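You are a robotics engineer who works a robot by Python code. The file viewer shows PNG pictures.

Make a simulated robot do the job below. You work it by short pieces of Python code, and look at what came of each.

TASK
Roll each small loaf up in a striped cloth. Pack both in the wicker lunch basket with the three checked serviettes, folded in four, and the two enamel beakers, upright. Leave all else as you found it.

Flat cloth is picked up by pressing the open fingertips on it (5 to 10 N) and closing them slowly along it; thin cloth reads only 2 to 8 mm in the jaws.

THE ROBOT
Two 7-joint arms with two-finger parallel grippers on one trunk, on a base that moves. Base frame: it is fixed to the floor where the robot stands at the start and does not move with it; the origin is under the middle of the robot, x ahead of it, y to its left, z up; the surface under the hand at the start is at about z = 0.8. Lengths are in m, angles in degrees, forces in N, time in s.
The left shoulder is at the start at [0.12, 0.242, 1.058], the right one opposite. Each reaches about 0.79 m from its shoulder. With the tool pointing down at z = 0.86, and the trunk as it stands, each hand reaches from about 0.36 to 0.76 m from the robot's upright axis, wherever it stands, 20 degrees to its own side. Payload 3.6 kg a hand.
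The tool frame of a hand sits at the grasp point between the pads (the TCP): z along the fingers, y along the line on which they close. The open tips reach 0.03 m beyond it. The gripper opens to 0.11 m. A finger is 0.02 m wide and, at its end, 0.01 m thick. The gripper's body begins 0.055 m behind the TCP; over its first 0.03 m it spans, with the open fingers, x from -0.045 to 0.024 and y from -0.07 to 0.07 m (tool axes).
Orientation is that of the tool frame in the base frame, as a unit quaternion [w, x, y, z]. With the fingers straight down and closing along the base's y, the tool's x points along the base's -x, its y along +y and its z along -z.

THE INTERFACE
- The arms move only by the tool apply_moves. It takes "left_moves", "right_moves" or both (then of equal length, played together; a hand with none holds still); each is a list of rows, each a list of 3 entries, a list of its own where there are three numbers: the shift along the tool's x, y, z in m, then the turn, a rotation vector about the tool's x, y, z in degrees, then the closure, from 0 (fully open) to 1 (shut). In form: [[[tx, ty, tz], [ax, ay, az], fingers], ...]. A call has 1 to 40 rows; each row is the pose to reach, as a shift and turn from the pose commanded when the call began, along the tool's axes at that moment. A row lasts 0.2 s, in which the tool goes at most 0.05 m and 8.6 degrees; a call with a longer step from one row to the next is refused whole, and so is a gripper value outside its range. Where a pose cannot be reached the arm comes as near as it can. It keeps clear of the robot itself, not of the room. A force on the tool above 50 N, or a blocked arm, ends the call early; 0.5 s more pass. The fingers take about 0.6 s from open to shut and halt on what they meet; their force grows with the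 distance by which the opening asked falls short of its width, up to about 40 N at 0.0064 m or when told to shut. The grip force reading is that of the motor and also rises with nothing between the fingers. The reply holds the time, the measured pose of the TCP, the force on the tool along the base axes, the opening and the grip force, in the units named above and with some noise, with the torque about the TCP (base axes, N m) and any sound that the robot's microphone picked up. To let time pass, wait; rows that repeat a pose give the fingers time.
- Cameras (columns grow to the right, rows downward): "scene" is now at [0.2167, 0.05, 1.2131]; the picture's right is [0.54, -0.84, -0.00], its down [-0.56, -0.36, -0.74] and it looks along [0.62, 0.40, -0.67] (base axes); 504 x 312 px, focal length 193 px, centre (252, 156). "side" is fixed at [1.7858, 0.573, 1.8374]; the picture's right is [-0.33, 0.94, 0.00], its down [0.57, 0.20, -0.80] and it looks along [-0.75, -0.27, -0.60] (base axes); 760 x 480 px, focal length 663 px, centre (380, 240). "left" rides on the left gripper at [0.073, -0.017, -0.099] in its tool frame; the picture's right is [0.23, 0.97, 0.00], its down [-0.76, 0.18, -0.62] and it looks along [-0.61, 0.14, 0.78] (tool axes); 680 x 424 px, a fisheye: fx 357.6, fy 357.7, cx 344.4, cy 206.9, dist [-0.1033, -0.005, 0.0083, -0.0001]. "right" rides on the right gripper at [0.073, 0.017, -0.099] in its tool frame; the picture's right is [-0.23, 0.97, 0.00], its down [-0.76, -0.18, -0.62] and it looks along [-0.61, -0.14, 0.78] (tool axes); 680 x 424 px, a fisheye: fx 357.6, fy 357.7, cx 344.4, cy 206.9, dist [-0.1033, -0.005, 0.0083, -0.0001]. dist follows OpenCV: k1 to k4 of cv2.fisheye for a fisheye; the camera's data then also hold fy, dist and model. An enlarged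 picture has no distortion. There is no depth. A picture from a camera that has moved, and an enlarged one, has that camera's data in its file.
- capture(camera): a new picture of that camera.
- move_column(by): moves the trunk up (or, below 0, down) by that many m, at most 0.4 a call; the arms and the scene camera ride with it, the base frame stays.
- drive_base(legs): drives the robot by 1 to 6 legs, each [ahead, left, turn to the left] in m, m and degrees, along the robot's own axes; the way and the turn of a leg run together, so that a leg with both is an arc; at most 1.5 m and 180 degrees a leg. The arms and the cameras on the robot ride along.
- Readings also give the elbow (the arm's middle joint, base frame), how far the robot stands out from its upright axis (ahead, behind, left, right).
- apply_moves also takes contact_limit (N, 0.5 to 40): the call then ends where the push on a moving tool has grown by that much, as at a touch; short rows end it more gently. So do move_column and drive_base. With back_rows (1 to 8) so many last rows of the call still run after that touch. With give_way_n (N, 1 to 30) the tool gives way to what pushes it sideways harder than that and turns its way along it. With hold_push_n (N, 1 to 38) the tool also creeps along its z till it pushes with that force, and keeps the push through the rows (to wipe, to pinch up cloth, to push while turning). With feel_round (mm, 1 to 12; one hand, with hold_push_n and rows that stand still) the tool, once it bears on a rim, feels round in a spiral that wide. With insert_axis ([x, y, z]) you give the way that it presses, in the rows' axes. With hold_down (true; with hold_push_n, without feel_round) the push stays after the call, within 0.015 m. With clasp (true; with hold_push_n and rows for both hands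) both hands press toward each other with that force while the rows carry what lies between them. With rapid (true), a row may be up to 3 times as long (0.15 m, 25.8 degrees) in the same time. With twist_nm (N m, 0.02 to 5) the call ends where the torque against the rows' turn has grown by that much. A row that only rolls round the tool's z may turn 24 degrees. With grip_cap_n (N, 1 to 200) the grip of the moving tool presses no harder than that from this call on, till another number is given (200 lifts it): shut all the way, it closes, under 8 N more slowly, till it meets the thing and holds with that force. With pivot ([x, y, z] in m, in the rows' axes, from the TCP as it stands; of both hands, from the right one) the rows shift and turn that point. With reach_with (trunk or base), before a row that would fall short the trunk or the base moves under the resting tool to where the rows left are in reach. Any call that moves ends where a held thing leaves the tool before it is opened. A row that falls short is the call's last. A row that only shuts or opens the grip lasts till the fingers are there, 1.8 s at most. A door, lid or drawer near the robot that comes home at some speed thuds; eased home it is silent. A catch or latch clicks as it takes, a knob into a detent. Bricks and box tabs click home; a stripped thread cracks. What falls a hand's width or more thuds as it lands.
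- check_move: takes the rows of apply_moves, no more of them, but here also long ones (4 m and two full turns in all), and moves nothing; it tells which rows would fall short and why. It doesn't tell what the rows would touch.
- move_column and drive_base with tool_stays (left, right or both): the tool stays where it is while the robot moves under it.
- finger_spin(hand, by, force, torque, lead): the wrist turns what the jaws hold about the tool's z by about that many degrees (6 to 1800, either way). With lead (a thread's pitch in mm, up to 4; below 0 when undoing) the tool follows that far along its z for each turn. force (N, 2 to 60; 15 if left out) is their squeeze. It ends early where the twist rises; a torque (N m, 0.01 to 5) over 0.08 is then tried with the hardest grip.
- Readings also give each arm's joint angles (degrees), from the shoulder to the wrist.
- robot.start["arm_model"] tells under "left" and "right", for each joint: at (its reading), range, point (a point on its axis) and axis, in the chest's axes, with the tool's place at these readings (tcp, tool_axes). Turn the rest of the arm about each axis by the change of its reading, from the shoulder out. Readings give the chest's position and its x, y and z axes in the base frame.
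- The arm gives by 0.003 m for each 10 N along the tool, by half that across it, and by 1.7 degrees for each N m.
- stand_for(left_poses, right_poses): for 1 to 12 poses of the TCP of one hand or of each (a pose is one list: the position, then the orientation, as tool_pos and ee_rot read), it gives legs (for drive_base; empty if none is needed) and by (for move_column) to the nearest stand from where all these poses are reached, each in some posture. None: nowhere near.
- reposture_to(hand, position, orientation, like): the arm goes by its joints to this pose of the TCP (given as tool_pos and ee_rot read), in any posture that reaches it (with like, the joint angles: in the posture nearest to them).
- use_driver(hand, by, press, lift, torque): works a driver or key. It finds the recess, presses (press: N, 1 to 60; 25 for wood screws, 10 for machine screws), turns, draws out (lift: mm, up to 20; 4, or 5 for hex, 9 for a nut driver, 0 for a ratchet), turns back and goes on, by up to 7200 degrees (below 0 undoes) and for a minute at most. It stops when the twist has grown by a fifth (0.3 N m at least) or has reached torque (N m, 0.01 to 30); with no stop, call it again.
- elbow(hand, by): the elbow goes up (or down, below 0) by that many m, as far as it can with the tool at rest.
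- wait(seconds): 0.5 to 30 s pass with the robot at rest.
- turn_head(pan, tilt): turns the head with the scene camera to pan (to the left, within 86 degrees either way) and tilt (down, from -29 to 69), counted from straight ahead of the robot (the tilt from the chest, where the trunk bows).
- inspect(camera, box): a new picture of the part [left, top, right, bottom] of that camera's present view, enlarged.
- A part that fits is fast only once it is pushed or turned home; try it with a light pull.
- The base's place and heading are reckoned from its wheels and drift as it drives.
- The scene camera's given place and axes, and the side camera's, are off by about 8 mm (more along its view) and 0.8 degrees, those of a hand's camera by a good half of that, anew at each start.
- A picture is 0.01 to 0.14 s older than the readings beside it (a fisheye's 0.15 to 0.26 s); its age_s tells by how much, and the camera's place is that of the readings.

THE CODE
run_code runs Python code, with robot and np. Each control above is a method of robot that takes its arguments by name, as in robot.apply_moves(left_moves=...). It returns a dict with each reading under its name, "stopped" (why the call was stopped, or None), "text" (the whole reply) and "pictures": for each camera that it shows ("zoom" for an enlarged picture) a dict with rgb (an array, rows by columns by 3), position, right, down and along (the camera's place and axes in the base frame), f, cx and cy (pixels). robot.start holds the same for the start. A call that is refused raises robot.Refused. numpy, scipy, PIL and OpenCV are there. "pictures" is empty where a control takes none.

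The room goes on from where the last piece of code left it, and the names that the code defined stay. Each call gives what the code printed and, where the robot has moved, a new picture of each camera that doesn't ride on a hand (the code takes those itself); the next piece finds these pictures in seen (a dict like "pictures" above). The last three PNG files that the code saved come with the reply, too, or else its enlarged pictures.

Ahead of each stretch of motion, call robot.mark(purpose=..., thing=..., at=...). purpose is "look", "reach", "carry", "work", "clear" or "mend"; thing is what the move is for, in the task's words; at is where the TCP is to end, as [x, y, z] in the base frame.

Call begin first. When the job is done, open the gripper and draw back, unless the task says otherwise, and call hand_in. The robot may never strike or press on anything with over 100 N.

Request:
begin()

```text
The code runs in /workdir/runs/start0.
t: 0.0
left_tool_pos: [0.2309, 0.5809, 1.0625]
left_ee_rot: [-0.002, -0.001, 1.0, -0.002]
left_contact_force: [0.0, 0.0, 0.0]
left_wrist_torque: [0.0, 0.0, 0.0]
left_gripper_width: 0.11
left_grasp_force: 0.0
left_joint angles: [125.7, 16.5, 62.2, 106.3, 16.5, 132.1, 1.0]
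left_elbow: [0.3898, 0.355, 1.1691]
right_tool_pos: [0.4412, 0.0444, 1.033]
right_ee_rot: [-0.003, -0.002, 1.0, 0.002]
right_contact_force: [0.0, 0.0, 0.0]
right_wrist_torque: [0.0, 0.0, 0.0]
right_gripper_width: 0.11
right_grasp_force: 0.0
right_joint angles: [133.3, 5.4, -89.9, 91.6, -99.1, 111.7, -129.9]
right_elbow: [0.3979, -0.242, 1.201]
trunk travel left (down, up): [-0.177, 0.586]
robot x, y, heading: [0.0022, -0.0002, -0.1]
stands out: [0.5, 0.27, 0.65, 0.31]
chest position: [0.1011, 0.0001, 1.0636]
chest axes: [[0.9602, -0.0001, -0.2794], [0.0, 1.0, -0.0002], [0.2794, 0.0002, 0.9602]]
head pan, tilt: [32.9, 42.0]
at 0 s; pictures: scene, side
```

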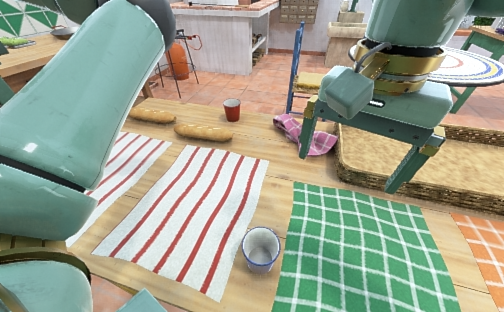

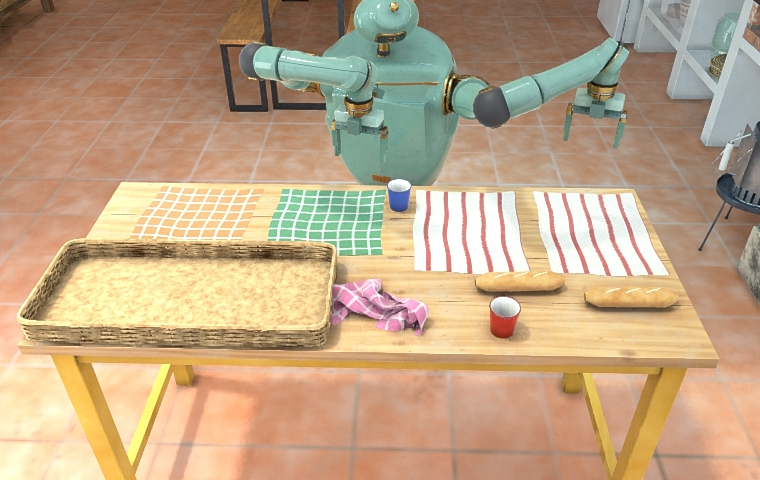

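```python
import numpy as np, json
from PIL import Image
print(robot.start.keys())
print(robot.start['arm_model'])
for k,v in robot.start['pictures'].items():
    print(k,{a:b for a,b in v.items() if a!='rgb'})
r=robot.inspect(camera='side',box=[0,160,380,400])
r=robot.inspect(camera='side',box=[360,160,740,400])
r=robot.inspect(camera='side',box=[310,260,450,350])
print(r['text'])
print({a:b for a,b in r['pictures']['zoom'].items() if a!='rgb'}, r['pictures']['zoom']['rgb'].shape)
```

```text
dict_keys(['stopped', 'text', 't', 'left_tool_pos', 'left_ee_rot', 'left_contact_force', 'left_wrist_torque', 'left_gripper_width', 'left_grasp_force', 'left_joint angles', 'left_elbow', 'right_tool_pos', 'right_ee_rot', 'right_contact_force', 'right_wrist_torque', 'right_gripper_width', 'right_grasp_force', 'right_joint angles', 'right_elbow', 'trunk travel left (down, up)', 'robot x, y, heading', 'stands out', 'chest position', 'chest axes', 'head pan, tilt', 'pictures', 'arm_model'])
{'left': {'at': [125.69, 16.46, 62.18, 106.3, 16.5, 132.06, 1.04], 'range': [[-66.0, 170.0], [-23.0, 147.0], [-147.0, 147.0], [2.0, 144.0], [-164.0, 164.0], [-164.0, 164.0], [-172.0, 172.0]], 'point': [[0.0193, 0.1735, 0.0002], [0.0193, 0.2415, 0.0002], [0.0921, 0.268, 0.0526], [0.2483, 0.3546, 0.1817], [0.2039, 0.4372, 0.2054], [0.0716, 0.581, 0.2183], [0.0868, 0.5809, 0.1655]], 'axis': [[0.0001, -1.0, -0.0002], [-0.5839, -0.0002, 0.8118], [-0.7785, -0.2833, -0.5601], [-0.409, -0.4478, 0.7951], [0.6754, -0.7344, -0.0662], [-0.1527, -0.8646, 0.4787], [-0.2765, 0.0024, 0.961]], 'slides': [False, False, False, False, False, False, False], 'tcp': [0.1242, 0.5805, 0.0357], 'tool_axes': [[-0.961, -0.0015, -0.2765], [-0.0008, 1.0, -0.0027], [0.2765, -0.0024, -0.961]]}, 'right': {'at': [133.3, 5.4, -89.95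, 91.62, -99.11, 111.7, -129.9], 'range': [[-66.0, 170.0], [-23.0, 147.0], [-147.0, 147.0], [2.0, 144.0], [-164.0, 164.0], [-164.0, 164.0], [-172.0, 172.0]], 'point': [[0.0193, -0.1739, 0.0001], [0.0193, -0.2419, 0.0001], [0.0871, -0.2507, 0.064], [0.2472, -0.2423, 0.2151], [0.2727, -0.1523, 0.2394], [0.282, 0.0432, 0.2484], [0.2971, 0.0434, 0.1955]], 'axis': [[0.0001, -1.0, -0.0002], [0.6863, 0.0002, -0.7274], [0.7241, -0.0942, 0.6832], [-0.6863, -0.0011, 0.7273], [0.0473, 0.9978, 0.0461], [-0.5028, 0.5557, -0.6621], [0.2757, 0.0042, -0.9612]], 'slides': [False, False, False, False, False, False, False], 'tcp': [0.3344, 0.044, 0.0657], 'tool_axes': [[-0.9612, -0.0028, -0.2757], [-0.0039, 1.0, 0.0033], [0.2757, 0.0042, -0.9612]]}}
scene {'position': array([0.2167, 0.05  , 1.2131]), 'right': array([ 5.438e-01, -8.392e-01, -2.000e-04]), 'down': array([-0.5618, -0.3639, -0.743 ]), 'along': array([ 0.6234,  0.4041, -0.6693]), 'f': 192.8, 'cx': 252.0, 'cy': 156.0, 'age_s': 0.045}
right {'position': array([0.368 , 0.0614, 1.1321]), 'right': array([0.225 , 0.9744, 0.0015]), 'down': array([ 0.7647, -0.1775,  0.6195]), 'along': array([ 0.6039, -0.1382, -0.785 ]), 'f': 357.6, 'cx': 344.4, 'cy': 206.9, 'fy': 357.7, 'dist': array([-1.033e-01, -5.000e-03,  8.300e-03, -1.000e-04]), 'model': 'fisheye', 'age_s': 0.189}
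left {'position': array([0.1571, 0.5649, 1.162 ]), 'right': array([-0.2279,  0.9737, -0.0032]), 'down': array([0.7637, 0.1808, 0.6198]), 'along': array([ 0.604 ,  0.1388, -0.7848]), 'f': 357.6, 'cx': 344.4, 'cy': 206.9, 'fy': 357.7, 'dist': array([-1.033e-01, -5.000e-03,  8.300e-03, -1.000e-04]), 'model': 'fisheye', 'age_s': 0.212}
side {'position': array([1.7858, 0.573 , 1.8374]), 'right': array([-0.3342,  0.9425,  0.    ]), 'down': array([ 0.5665,  0.2009, -0.7992]), 'along': array([-0.7532, -0.2671, -0.6011]), 'f': 663.2, 'cx': 380.0, 'cy': 240.0, 'age_s': 0.107}
5.33 times; it has an f, cx and cy of its own
{'position': array([1.7858, 0.573 , 1.8374]), 'right': array([-0.3342,  0.9425,  0.    ]), 'down': array([ 0.5665,  0.2009, -0.7992]), 'along': array([-0.7532, -0.2671, -0.6011]), 'f': 3536.9, 'cx': 380.0, 'cy': -106.7, 'age_s': 0.107} (480, 760, 3)
at 0 s; pictures: 002_zoom.png, 003_zoom.png, 004_zoom.png
```

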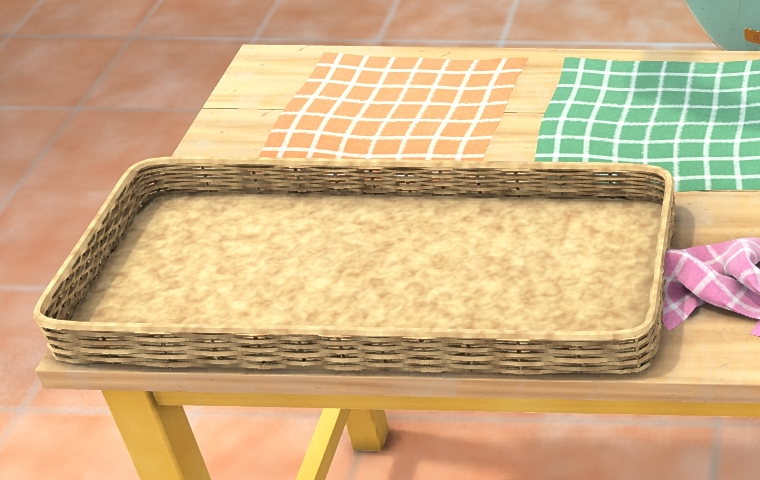

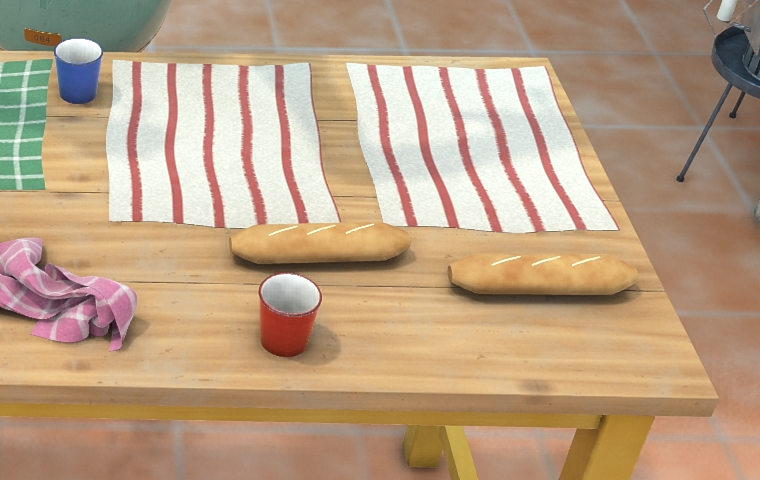

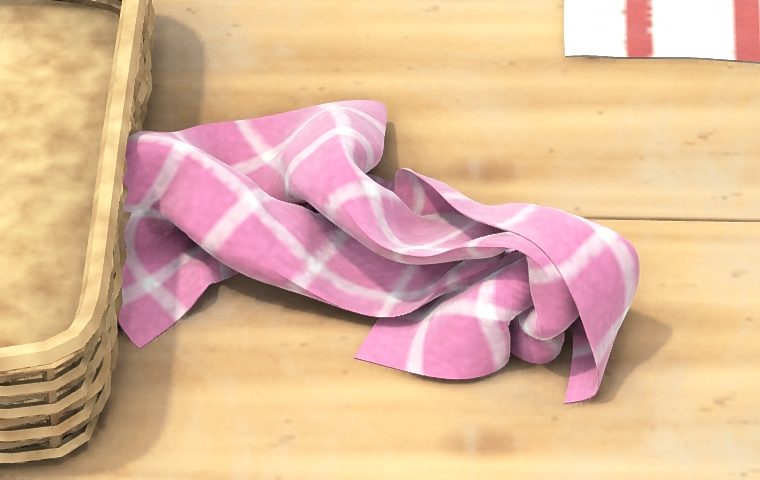

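```python
import cv2, os
from scipy.spatial.transform import Rotation as Rot
def ray(p,u,v):
    if p.get('model')=='fisheye':
        K=np.array([[p['f'],0,p['cx']],[0,p['fy'],p['cy']],[0,0,1.]])
        xy=cv2.fisheye.undistortPoints(np.array([[[u,v]]],float),K,np.array(p['dist'],float))[0,0]
    else: xy=[(u-p['cx'])/p['f'],(v-p['cy'])/p['f']]
    d=np.array(p['right'])*xy[0]+np.array(p['down'])*xy[1]+np.array(p['along'])
    return d/np.linalg.norm(d)
def hit(p,u,v,z=0.8):
    d=ray(p,u,v); o=np.array(p['position']); return o+d*(z-o[2])/d[2]
def proj(p,P):
    P=np.asarray(P,float); sh=P.shape[:-1]; Q=P.reshape(-1,3)-np.array(p['position'])
    c=np.stack([Q@p['right'],Q@p['down'],Q@p['along']],1)
    if p.get('model')=='fisheye':
        r=np.hypot(c[:,0],c[:,1]); th=np.arctan2(r,c[:,2]); k=p['dist']
        td=th*(1+k[0]*th**2+k[1]*th**4+k[2]*th**6+k[3]*th**8)
        s=td/np.maximum(r,1e-9); uv=np.stack([p['f']*c[:,0]*s+p['cx'],p['fy']*c[:,1]*s+p['cy']],1)
        uv[th>1.35]=-1e4
    else:
        uv=np.stack([p['f']*c[:,0]/c[:,2]+p['cx'],p['f']*c[:,1]/c[:,2]+p['cy']],1); uv[c[:,2]<=0]=-1e4
    return uv.reshape(sh+(2,))
def topdown(p,x0,x1,y0,y1,z=0.8,res=0.002,grid=0.1,name=None):
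    # rows: x decreasing downward ; cols: y decreasing to right
    xs=np.arange(x1,x0,-res); ys=np.arange(y1,y0,-res)
    X,Y=np.meshgrid(xs,ys,indexing='ij'); uv=proj(p,np.stack([X,Y,np.full_like(X,z)],-1)).astype(np.float32)
    im=cv2.remap(np.ascontiguousarray(p['rgb']),uv[...,0],uv[...,1],cv2.INTER_CUBIC)
    if grid:
        ov=im.copy()
        for x in np.arange(np.ceil(x0/grid)*grid,x1,grid):
            r=int(round((x1-x)/res)); cv2.line(ov,(0,r),(im.shape[1],r),(0,0,255),1)
        for y in np.arange(np.ceil(y0/grid)*grid,y1,grid):
            c=int(round((y1-y)/res)); cv2.line(ov,(c,0),(c,im.shape[0]),(0,0,255),1)
        im=cv2.addWeighted(im,0.7,ov,0.3,0)
        for x in np.arange(np.ceil(x0/grid)*grid,x1,grid):
            r=int(round((x1-x)/res)); cv2.putText(im,'%.2f'%x,(2,r-2),0,0.4,(0,0,0),1)
        for y in np.arange(np.ceil(y0/grid)*grid,y1,grid):
            c=int(round((y1-y)/res)); cv2.putText(im,'%.2f'%y,(c+2,12),0,0.4,(0,0,0),1)
    if name: Image.fromarray(im).save(name)
    return im
def tri(rays):
    A=np.zeros((3,3));b=np.zeros(3)
    for p,u,v in rays:
        d=ray(p,u,v);M=np.eye(3)-np.outer(d,d);A+=M;b+=M@p['position']
    X=np.linalg.solve(A,b)
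    return X,[float(np.linalg.norm(np.cross(X-p['position'],ray(p,u,v)))) for p,u,v in rays]
S0=robot.start['pictures']
topdown(S0['side'],0.0,1.4,-1.0,1.0,name='td_side.png')
topdown(S0['scene'],0.0,1.4,-1.0,1.0,name='td_scene.png')
Image.fromarray(np.vstack([S0['left']['rgb'],S0['right']['rgb']])).save('hands.png')
```

```text
at 0 s; pictures: td_side.png, td_scene.png, hands.png
```

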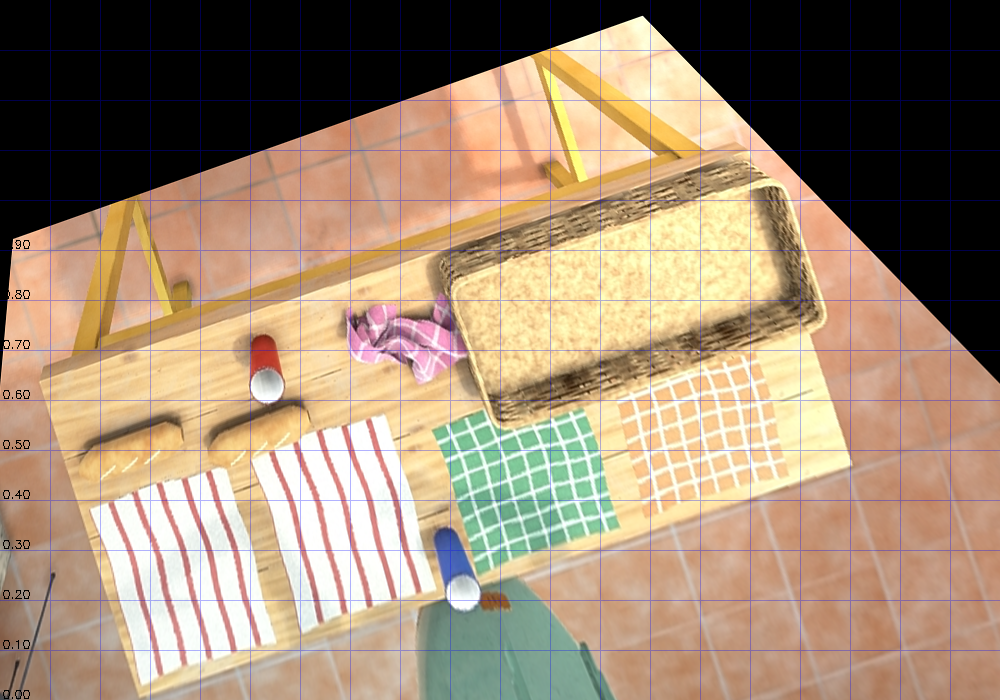

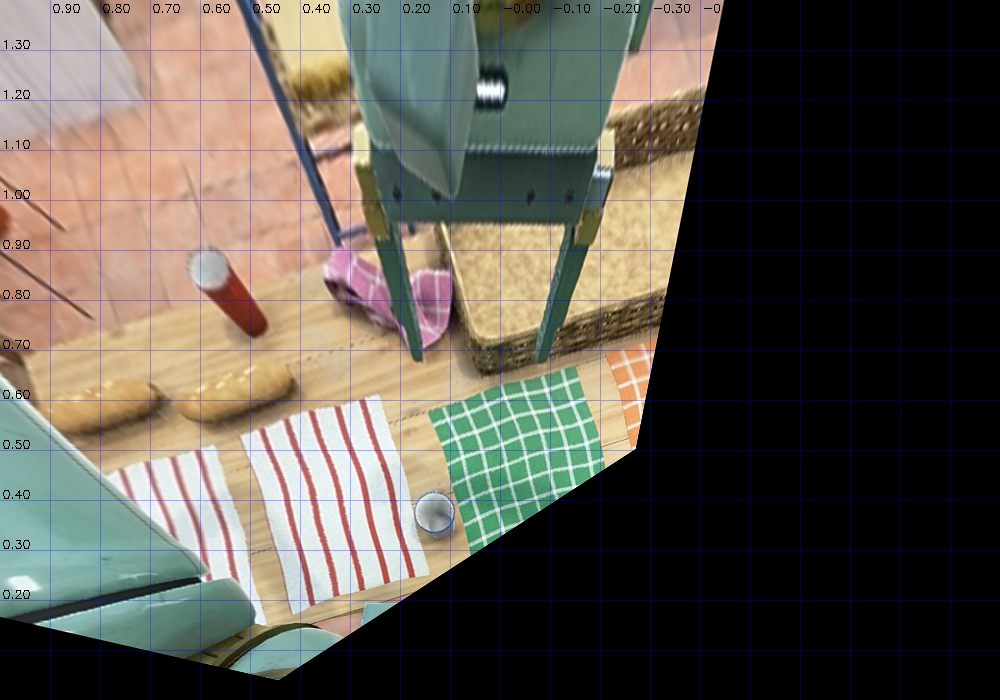

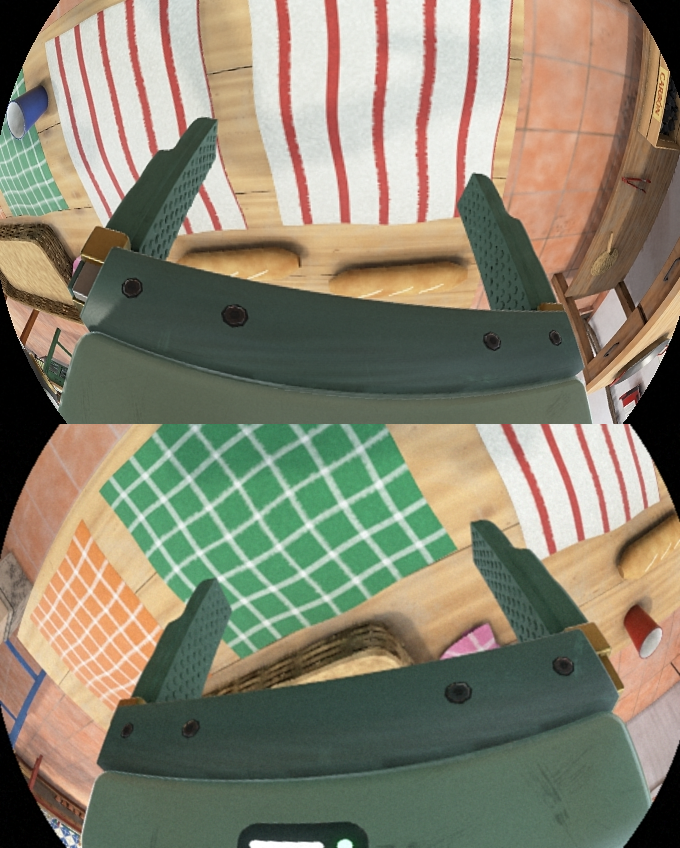

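```python
import time
def zoom(cam,box):
    return robot.inspect(camera=cam,box=[int(b) for b in box])['pictures']['zoom']
t0=time.time()
zs=zoom('scene',[200,120,368,224]); zl=zoom('left',[200,0,540,212]); zr=zoom('right',[170,0,510,212])
print(time.time()-t0)
for z in (zs,zl,zr): print({a:b for a,b in z.items() if a!='rgb'}, z['rgb'].shape)
```

```text
2.1619179248809814
{'position': array([0.2167, 0.05  , 1.2131]), 'right': array([ 5.438e-01, -8.392e-01, -2.000e-04]), 'down': array([-0.5618, -0.3639, -0.743 ]), 'along': array([ 0.6234,  0.4041, -0.6693]), 'f': 578.3, 'cx': 156.0, 'cy': 108.0, 'age_s': 0.045} (312, 504, 3)
{'position': array([0.1571, 0.5649, 1.162 ]), 'right': array([-0.2279,  0.9737, -0.0032]), 'down': array([0.7637, 0.1808, 0.6198]), 'along': array([ 0.604 ,  0.1388, -0.7848]), 'f': 510.2, 'cx': 271.4, 'cy': 551.6, 'age_s': 0.212} (680, 680, 3)
{'position': array([0.368 , 0.0614, 1.1321]), 'right': array([0.225 , 0.9744, 0.0015]), 'down': array([ 0.7647, -0.1775,  0.6195]), 'along': array([ 0.6039, -0.1382, -0.785 ]), 'f': 518.1, 'cx': 351.7, 'cy': 544.4, 'age_s': 0.189} (680, 680, 3)
at 0 s; pictures: 005_zoom.png, 006_zoom.png, 007_zoom.png
```

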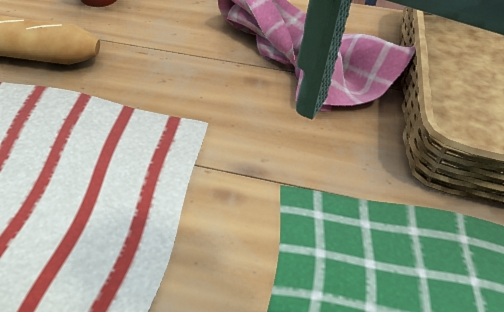

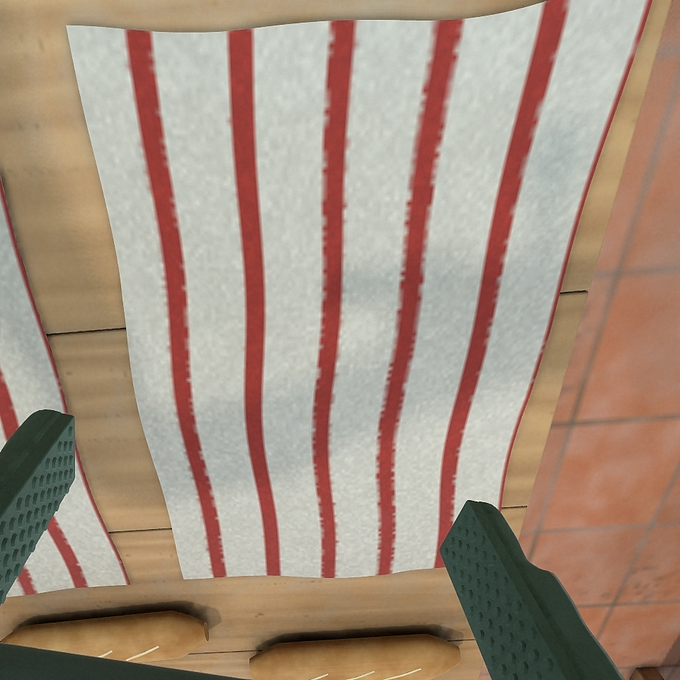

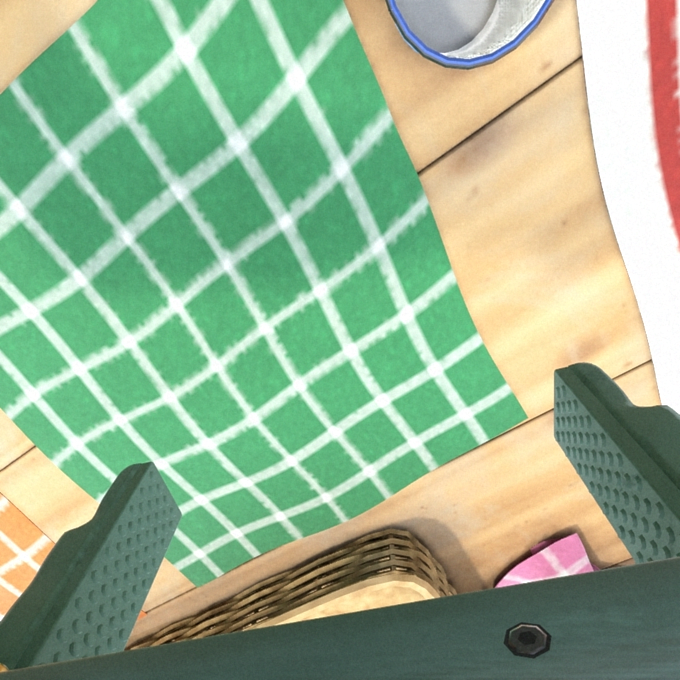

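```python
def tiles(cam,box,w,h):
    l,t,r,b=box; out=[]
    nx=max(1,int(np.ceil((r-l-w)/(w*0.9)))+1); ny=max(1,int(np.ceil((b-t-h)/(h*0.9)))+1)
    for y in np.linspace(t,max(t,b-h),ny):
        for x in np.linspace(l,max(l,r-w),nx):
            out.append(zoom(cam,[x,y,x+w,y+h]))
    return out
def corr(p,C):
    # apply correction C=(dpos(3), rotvec in camera axes(3))
    if C is None: return p
    q=dict(p); R=np.stack([p['right'],p['down'],p['along']],1)
    q['position']=np.array(p['position'])+R@C[:3]
    R2=R@Rot.from_rotvec(C[3:]).as_matrix(); q['right'],q['down'],q['along']=R2.T
    return q
def mosaic(ps,P):
    acc=np.zeros(P.shape[:2]+(3,)); W=np.zeros(P.shape[:2])
    for p in ps:
        uv=proj(p,P).astype(np.float32); H,Wd=p['rgb'].shape[:2]
        w=np.clip(np.minimum(np.minimum(uv[...,0],Wd-1-uv[...,0]),np.minimum(uv[...,1],H-1-uv[...,1])),0,60)**2
        im=cv2.remap(np.ascontiguousarray(p['rgb']),uv[...,0]-0.5,uv[...,1]-0.5,cv2.INTER_LINEAR)
        acc+=im*w[...,None]; W+=w
    return (acc/np.maximum(W,1e-6)[...,None]).astype(np.uint8),W>0
T_side=tiles('side',[10,170,730,370],190,120)
T_scene=tiles('scene',[80,90,504,312],126,78)
T_left=tiles('left',[0,0,600,300],200,150)
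T_right=tiles('right',[20,0,680,300],200,150)
print(len(T_side),len(T_scene),len(T_left),len(T_right))
print([{a:np.round(b,3) for a,b in z.items() if a!='rgb'} for z in T_left[:2]])
res=0.001
xs=np.arange(1.0,0.0,-res); ys=np.arange(0.95,-0.65,-res)
X,Y=np.meshgrid(xs,ys,indexing='ij'); PG=np.stack([X,Y,np.full_like(X,0.8)],-1)
M={}
for n,T in [('side',T_side),('scene',T_scene),('left',T_left),('right',T_right)]:
    M[n]=mosaic(T,PG)
Image.fromarray(np.vstack([np.hstack([M['side'][0],M['scene'][0]]),np.hstack([M['left'][0],M['right'][0]])])).resize((1600,1000)).save('m4.png')
```

```text
10 16 12 12
[{'position': array([0.157, 0.565, 1.162]), 'right': array([-0.228,  0.974, -0.003]), 'down': array([0.764, 0.181, 0.62 ]), 'along': array([ 0.604,  0.139, -0.785]), 'f': np.float64(345.0), 'cx': np.float64(739.9), 'cy': np.float64(739.9), 'age_s': np.float64(0.212)}, {'position': array([0.157, 0.565, 1.162]), 'right': array([-0.228,  0.974, -0.003]), 'down': array([0.764, 0.181, 0.62 ]), 'along': array([ 0.604,  0.139, -0.785]), 'f': np.float64(780.2), 'cx': np.float64(704.9), 'cy': np.float64(747.6), 'age_s': np.float64(0.212)}]
at 0 s; pictures: m4.png
```

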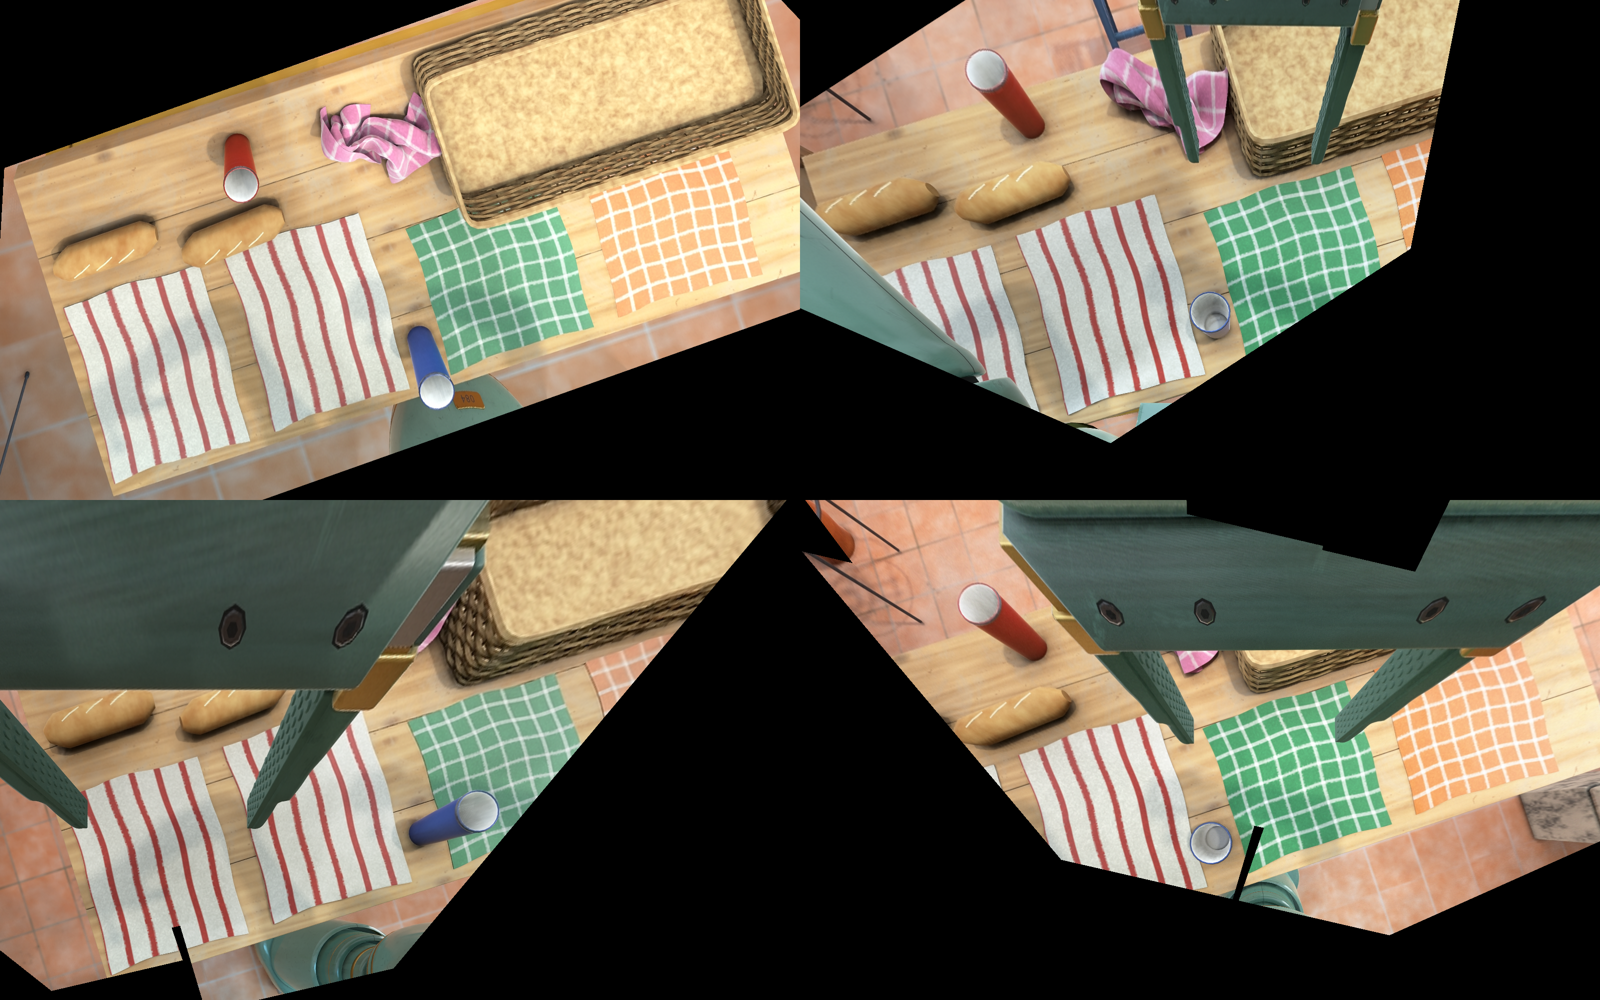

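```python
from scipy.optimize import least_squares
man={'side':{'2fl':(64,308),'2fr':(198,267),'2nr':(249,441),'2nl':(115,483),'1fl':(225,256),'1fr':(359,213),'1nr':(410,388),'1nl':(276,431),'gfl':(407,227),'gnl':(453,375),'gnr':(593,327),'onl':(618,317),'onr':(762,274)},
'scene':{'2fr':(191,245),'1fl':(217,236),'1fr':(355,195),'1nr':(405,374),'1nl':(269,414),'gfl':(404,210),'gfr':(550,166),'ofl':(582,157)},
'left':{'2fr':(198,257),'2nr':(247,433),'2nl':(112,474),'1fl':(222,246),'1nr':(410,381),'1nl':(275,423),'gfl':(408,219),'gfr':(555,173),'gnl':(454,367),'ofl':(586,165)},
'right':{'2fr':(195,265),'1fl':(220,254),'1nr':(406,387),'gfl':(403,227),'gfr':(546,182),'gnr':(592,323),'onl':(616,314),'onr':(758,271)}}
def feat(im):
    g=im[...,2].astype(np.float32); return cv2.GaussianBlur(g,(0,0),1.2)-cv2.GaussianBlur(g,(0,0),12)
F={n:feat(M[n][0]) for n in M}
def px2P(c,r): return np.array([1.0-r*res,0.95-c*res,0.8])
pairs=[]
names=['side','scene','left','right']
for i,a in enumerate(names):
    for b in names[i+1:]:
        ks=[k for k in man[a] if k in man[b]]
        A=np.array([man[a][k] for k in ks],np.float32)*2;B=np.array([man[b][k] for k in ks],np.float32)*2
        Af,_=cv2.estimateAffine2D(A,B,ransacReprojThreshold=20)
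        Fb=cv2.warpAffine(F[b],Af,F[b].shape[::-1],flags=cv2.WARP_INVERSE_MAP|cv2.INTER_LINEAR)
        pts=cv2.goodFeaturesToTrack(F[a],600,0.05,20,blockSize=9)[:,0].astype(int); n=0
        for c,r in pts:
            h=18;s=8
            if min(c,r)<h+s or c>1600-h-s-1 or r>1000-h-s-1: continue
            m=cv2.matchTemplate(Fb[r-h-s:r+h+s+1,c-h-s:c+h+s+1],F[a][r-h:r+h+1,c-h:c+h+1],cv2.TM_CCOEFF_NORMED)
            j,k=np.unravel_index(m.argmax(),m.shape)
            if m.max()<0.9 or min(j,k)==0 or max(j,k)==2*s: continue
            cx=2*m[j,k]-m[j,k-1]-m[j,k+1]; cy=2*m[j,k]-m[j-1,k]-m[j+1,k]
            if min(cx,cy)<0.012: continue
            dx=(m[j,k+1]-m[j,k-1])/2/cx; dy=(m[j+1,k]-m[j-1,k])/2/cy
            q=Af@np.array([c+k-s+dx,r+j-s+dy,1]); pairs.append((a,b,px2P(c,r),px2P(*q))); n+=1
        print(a,b,n)
def camray(n,P):
    p=S0[n];R=np.stack([p['right'],p['down'],p['along']],1); return np.linalg.solve(R,P-p['position'])
obs=[(a,b,camray(a,A),camray(b,B)) for a,b,A,B in pairs]
def resid(x):
    C={n:corr(S0[n],x[6*i:6*i+6]) for i,n in enumerate(names)}; h=x[24]; r=[]
    Rs={n:np.stack([C[n]['right'],C[n]['down'],C[n]['along']],1) for n in names}
    def hh(n,d):
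        d=Rs[n]@d;o=C[n]['position'];return (o+d*(h-o[2])/d[2])[:2]
    for a,b,da,db in obs: r+=list((hh(a,da)-hh(b,db))/0.001)
    r=np.array(r); r=np.sign(r)*np.sqrt(2*(np.sqrt(1+r**2)-1))
    pr=[]
    for i,n in enumerate(names):
        s=1 if i<2 else 0.6
        pr+=list(x[6*i:6*i+3]/(np.array([0.005,0.005,0.008])*s))+list(x[6*i+3:6*i+6]/(np.radians(0.5)*s))
    return np.r_[r,pr,(h-0.8)/0.02]
sol=least_squares(resid,np.r_[np.zeros(24),0.8],x_scale=0.005)
x=sol.x; print('h',x[24],'rms',np.sqrt(np.mean(sol.fun[:-25]**2)))
CAL={n:x[6*i:6*i+6] for i,n in enumerate(names)}
for n in names: print(n,np.round(CAL[n][:3]*1000,1),np.round(np.degrees(CAL[n][3:]),2))
```

```text
side scene 66
side left 52
side right 129
scene left 76
scene right 66
left right 39
h 0.8041367612172599 rms 0.5290515787081317
side [ 4.5 -5.7 -1.4] [-0.3  -0.13  0.36]
scene [-3.8  8.4 -3.3] [-0.52 -0.56 -0.24]
left [-3.  -1.6  2.7] [-0.23  0.18  0.06]
right [2.9 4.  1.9] [-0.54 -0.64  0.53]
at 0 s; pictures: none, as the robot has not moved
```

```python
ZT=0.803
TH=np.radians(18.3)
def setframe(th):
    global TH,EA,EB,RT
    TH=th;EA=np.array([np.cos(th),np.sin(th),0]);EB=np.array([-np.sin(th),np.cos(th),0]);RT=np.stack([EA,EB,[0,0,1]],1)
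setframe(TH)
def W(a,b=None,z=None):
    v=np.asarray(a,float) if b is None else np.array([a,b,z],float); return v@RT.T
def Tb(P): return np.asarray(P,float)@RT
def tmap(ps,a0,a1,b0,b1,z=None,res=0.001,grid=0.05,name=None,marks=()):
    z=ZT if z is None else z
    As=np.arange(a1,a0,-res);Bs=np.arange(b1,b0,-res);A,B=np.meshgrid(As,Bs,indexing='ij')
    im,_=mosaic(ps,W(np.stack([A,B,np.full_like(A,z)],-1))); im=np.ascontiguousarray(im)
    if grid:
        ov=im.copy()
        ga=np.arange(np.ceil(a0/grid)*grid,a1,grid);gb=np.arange(np.ceil(b0/grid)*grid,b1,grid)
        for a in ga: r=int(round((a1-a)/res)); cv2.line(ov,(0,r),(im.shape[1],r),(0,0,255),1)
        for b in gb: c=int(round((b1-b)/res)); cv2.line(ov,(c,0),(c,im.shape[0]),(0,0,255),1)
        im=cv2.addWeighted(im,0.75,ov,0.25,0)
        for a in ga: r=int(round((a1-a)/res)); cv2.putText(im,'%.2f'%a,(2,r-2),0,0.4,(0,0,160),1)
        for b in gb: c=int(round((b1-b)/res)); cv2.putText(im,'%.2f'%b,(c+2,12),0,0.4,(0,0,160),1)
    for m in marks: cv2.circle(im,(int((b1-m[1])/res),int((a1-m[0])/res)),3,(255,255,0),-1)
    if name: Image.fromarray(im).save(name)
    return im
Ts=[corr(p,CAL['side']) for p in T_side]; Tc=[corr(p,CAL['scene']) for p in T_scene]
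tmap(Ts,0.2,0.98,-0.9,0.75,name='t_side.png'); tmap(Tc,0.2,0.98,-0.9,0.75,name='t_scene.png')
za=zoom('side',[460,250,587,340]); zb=zoom('side',[565,250,692,330]); zc=zoom('scene',[160,100,244,152]); zd=zoom('scene',[110,90,194,142])
Image.fromarray(np.vstack([np.hstack([za['rgb'],zb['rgb']]),np.hstack([cv2.resize(zd['rgb'],(760,470)),cv2.resize(zc['rgb'],(760,470))])])).save('loaves.png')
```

```text
at 0 s; pictures: t_side.png, t_scene.png, loaves.png
```

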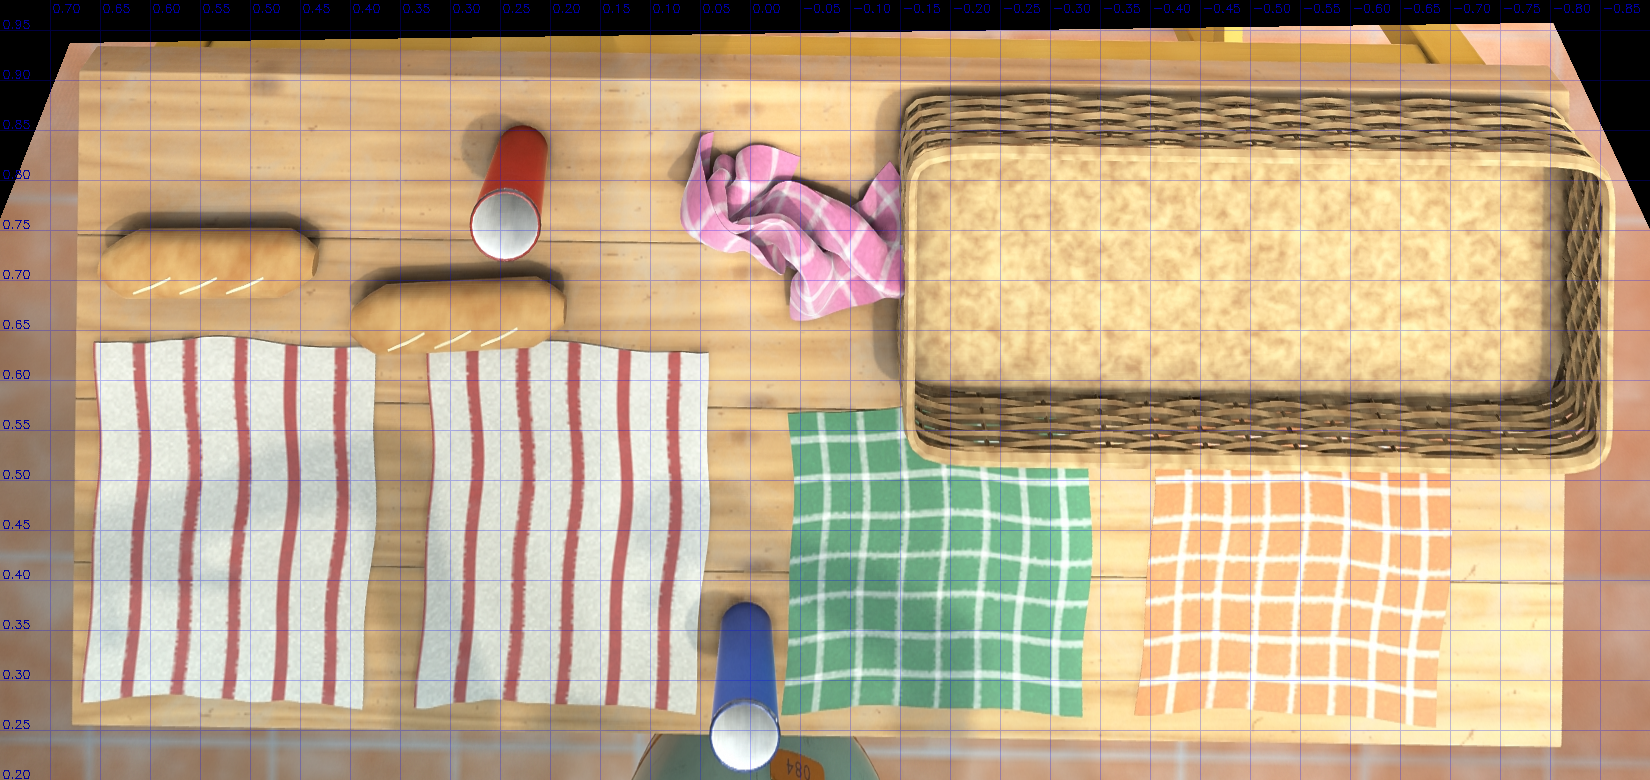

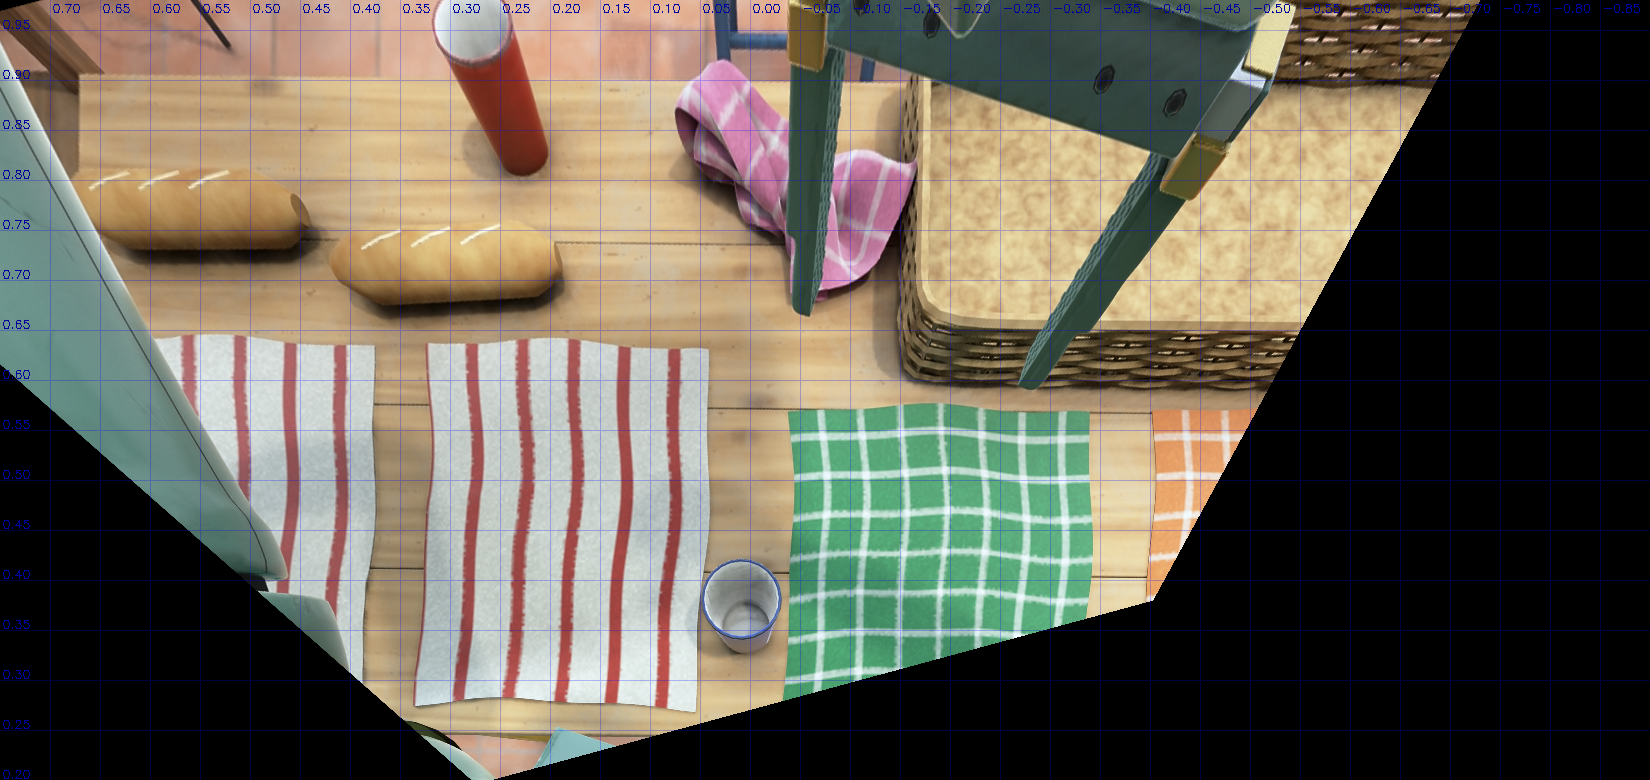

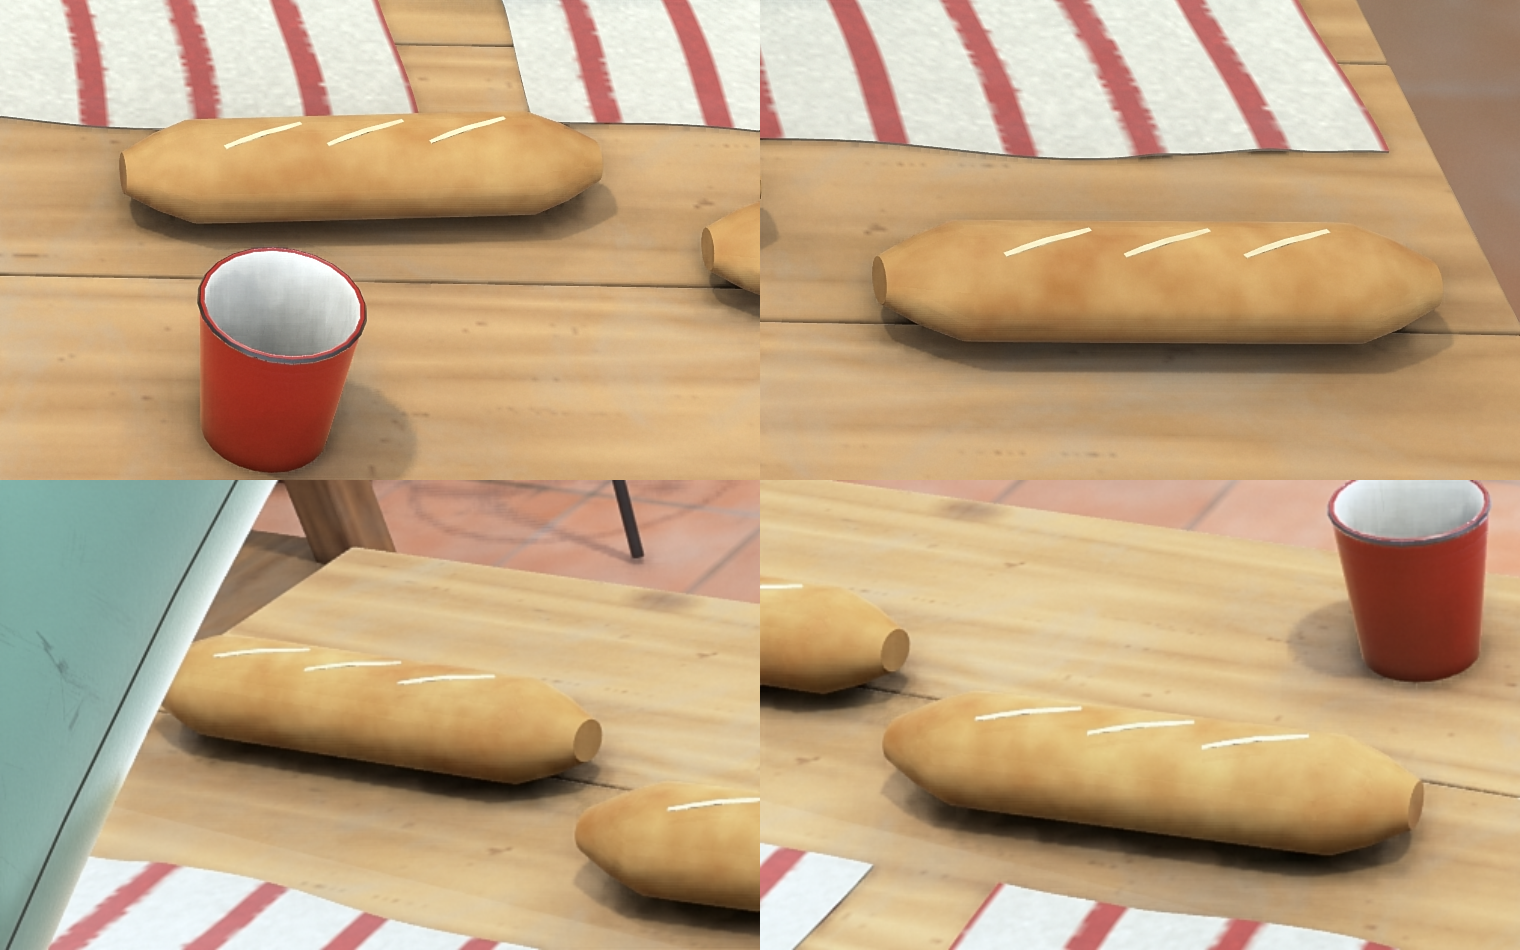

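```python
setframe(np.radians(17.45))
cs=lambda p:corr(p,CAL['side']); cc=lambda p:corr(p,CAL['scene'])
k=504/760;k2=312/470
def t2(ps,uv,pc,uv2):
    X,e=tri([(cs(ps),*uv),(cc(pc),uv2[0]*k,uv2[1]*k2)]); return np.round(Tb(X),4),np.round(e,4)
print('loaf1 end',t2(za,(123,174),zc,(656,325)))
print('score',t2(za,(226,147),zc,(548,256)),t2(za,(504,119),zc,(216,238)))
print('loaf2 end',t2(zb,(119,280),zd,(588,260)))
print('score',t2(zb,(245,254),zd,(494,197)),t2(zb,(569,231),zd,(215,175)))
for n,p,pts in [('l1',za,[(123,174),(603,163),(195,171),(535,163)]),('l2',zb,[(119,280),(682,282),(202,281),(603,283)])]:
    print(n,[np.round(Tb(hit(cs(p),u,v,ZT+0.023)),4) for u,v in pts])
print('dia', 103/za['f']*np.linalg.norm(hit(cs(za),360,167,ZT+.023)-za['position']), 121/zb['f']*np.linalg.norm(hit(cs(zb),400,282,ZT+.023)-zb['position']))
# beakers from the two maps (old frame 18.3)
def old(a,b): 
    t=np.radians(18.3); return np.array([a*np.cos(t)-b*np.sin(t),a*np.sin(t)+b*np.cos(t),ZT])
def t3(c1,c2):
    P1=old(0.98-c1[1]/1000,0.75-c1[0]/1000);P2=old(0.98-c2[1]/1000,0.75-c2[0]/1000)
    a,b=cs(S0['side']),cc(S0['scene']); X,e=tri([(a,*proj(a,P1)),(b,*proj(b,P2))]); return np.round(Tb(X),4),np.round(e,4)
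print('blue rim',t3((745,736),(742,599))); print('red rim',t3((505,225),(472,28)))
print('basket rim corner',t3((918,452),(930,312)))
for n,(u,v) in dict(legFL=(572,392),legFR=(184,385),bench=(232,111),bench2=(300,110),bench3=(340,108),shelf=(706,146),shelf2=(660,90),stove=(700,250)).items():
    print(n,np.round(Tb(hit(cs(S0['side']),u,v,0)),3))
a=zoom('side',[280,0,660,240]); 
c=robot.capture(camera='scene')
a=zoom('left',[0,0,340,212]); a=zoom('scene',[60,220,210,312])
```

```text
loaf1 end (array([0.6929, 0.1915, 0.8242]), array([0., 0.]))
score (array([0.6971, 0.2339, 0.8442]), array([0.0001, 0.0001])) (array([0.6745, 0.3576, 0.844 ]), array([0.0002, 0.0002]))
loaf2 end (array([0.7352, 0.4365, 0.8243]), array([0.0001, 0.0001]))
score (array([0.7412, 0.4786, 0.8439]), array([0.0001, 0.0001])) (array([0.7251, 0.6035, 0.844 ]), array([0., 0.]))
l1 [array([0.6951, 0.1912, 0.826 ]), array([0.6821, 0.4019, 0.826 ]), array([0.6922, 0.2228, 0.826 ]), array([0.6829, 0.3721, 0.826 ])]
l2 [array([0.7372, 0.4357, 0.826 ]), array([0.7326, 0.648 , 0.826 ]), array([0.7369, 0.4669, 0.826 ]), array([0.734, 0.618, 0.826])]
dia 0.04617939487475618 0.04919942527364071
blue rim (array([0.3523, 0.0088, 0.872 ]), array([0.0002, 0.0002]))
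red rim (array([0.8247, 0.2405, 0.871 ]), array([0.0001, 0.0001]))
basket rim corner (array([ 0.6057, -0.1493,  0.8608]), array([0.0011, 0.0011]))
legFL [0.317 0.627 0.   ]
legFR [ 0.325 -0.75  -0.   ]
bench [-1.844 -1.04   0.   ]
bench2 [-1.867 -0.62   0.   ]
bench3 [-1.9   -0.374  0.   ]
shelf [-1.466  1.719  0.   ]
shelf2 [-2.204  1.684  0.   ]
stove [-0.512  1.356  0.   ]
at 0 s; pictures: 062_zoom.png, 064_zoom.png, 065_zoom.png
```

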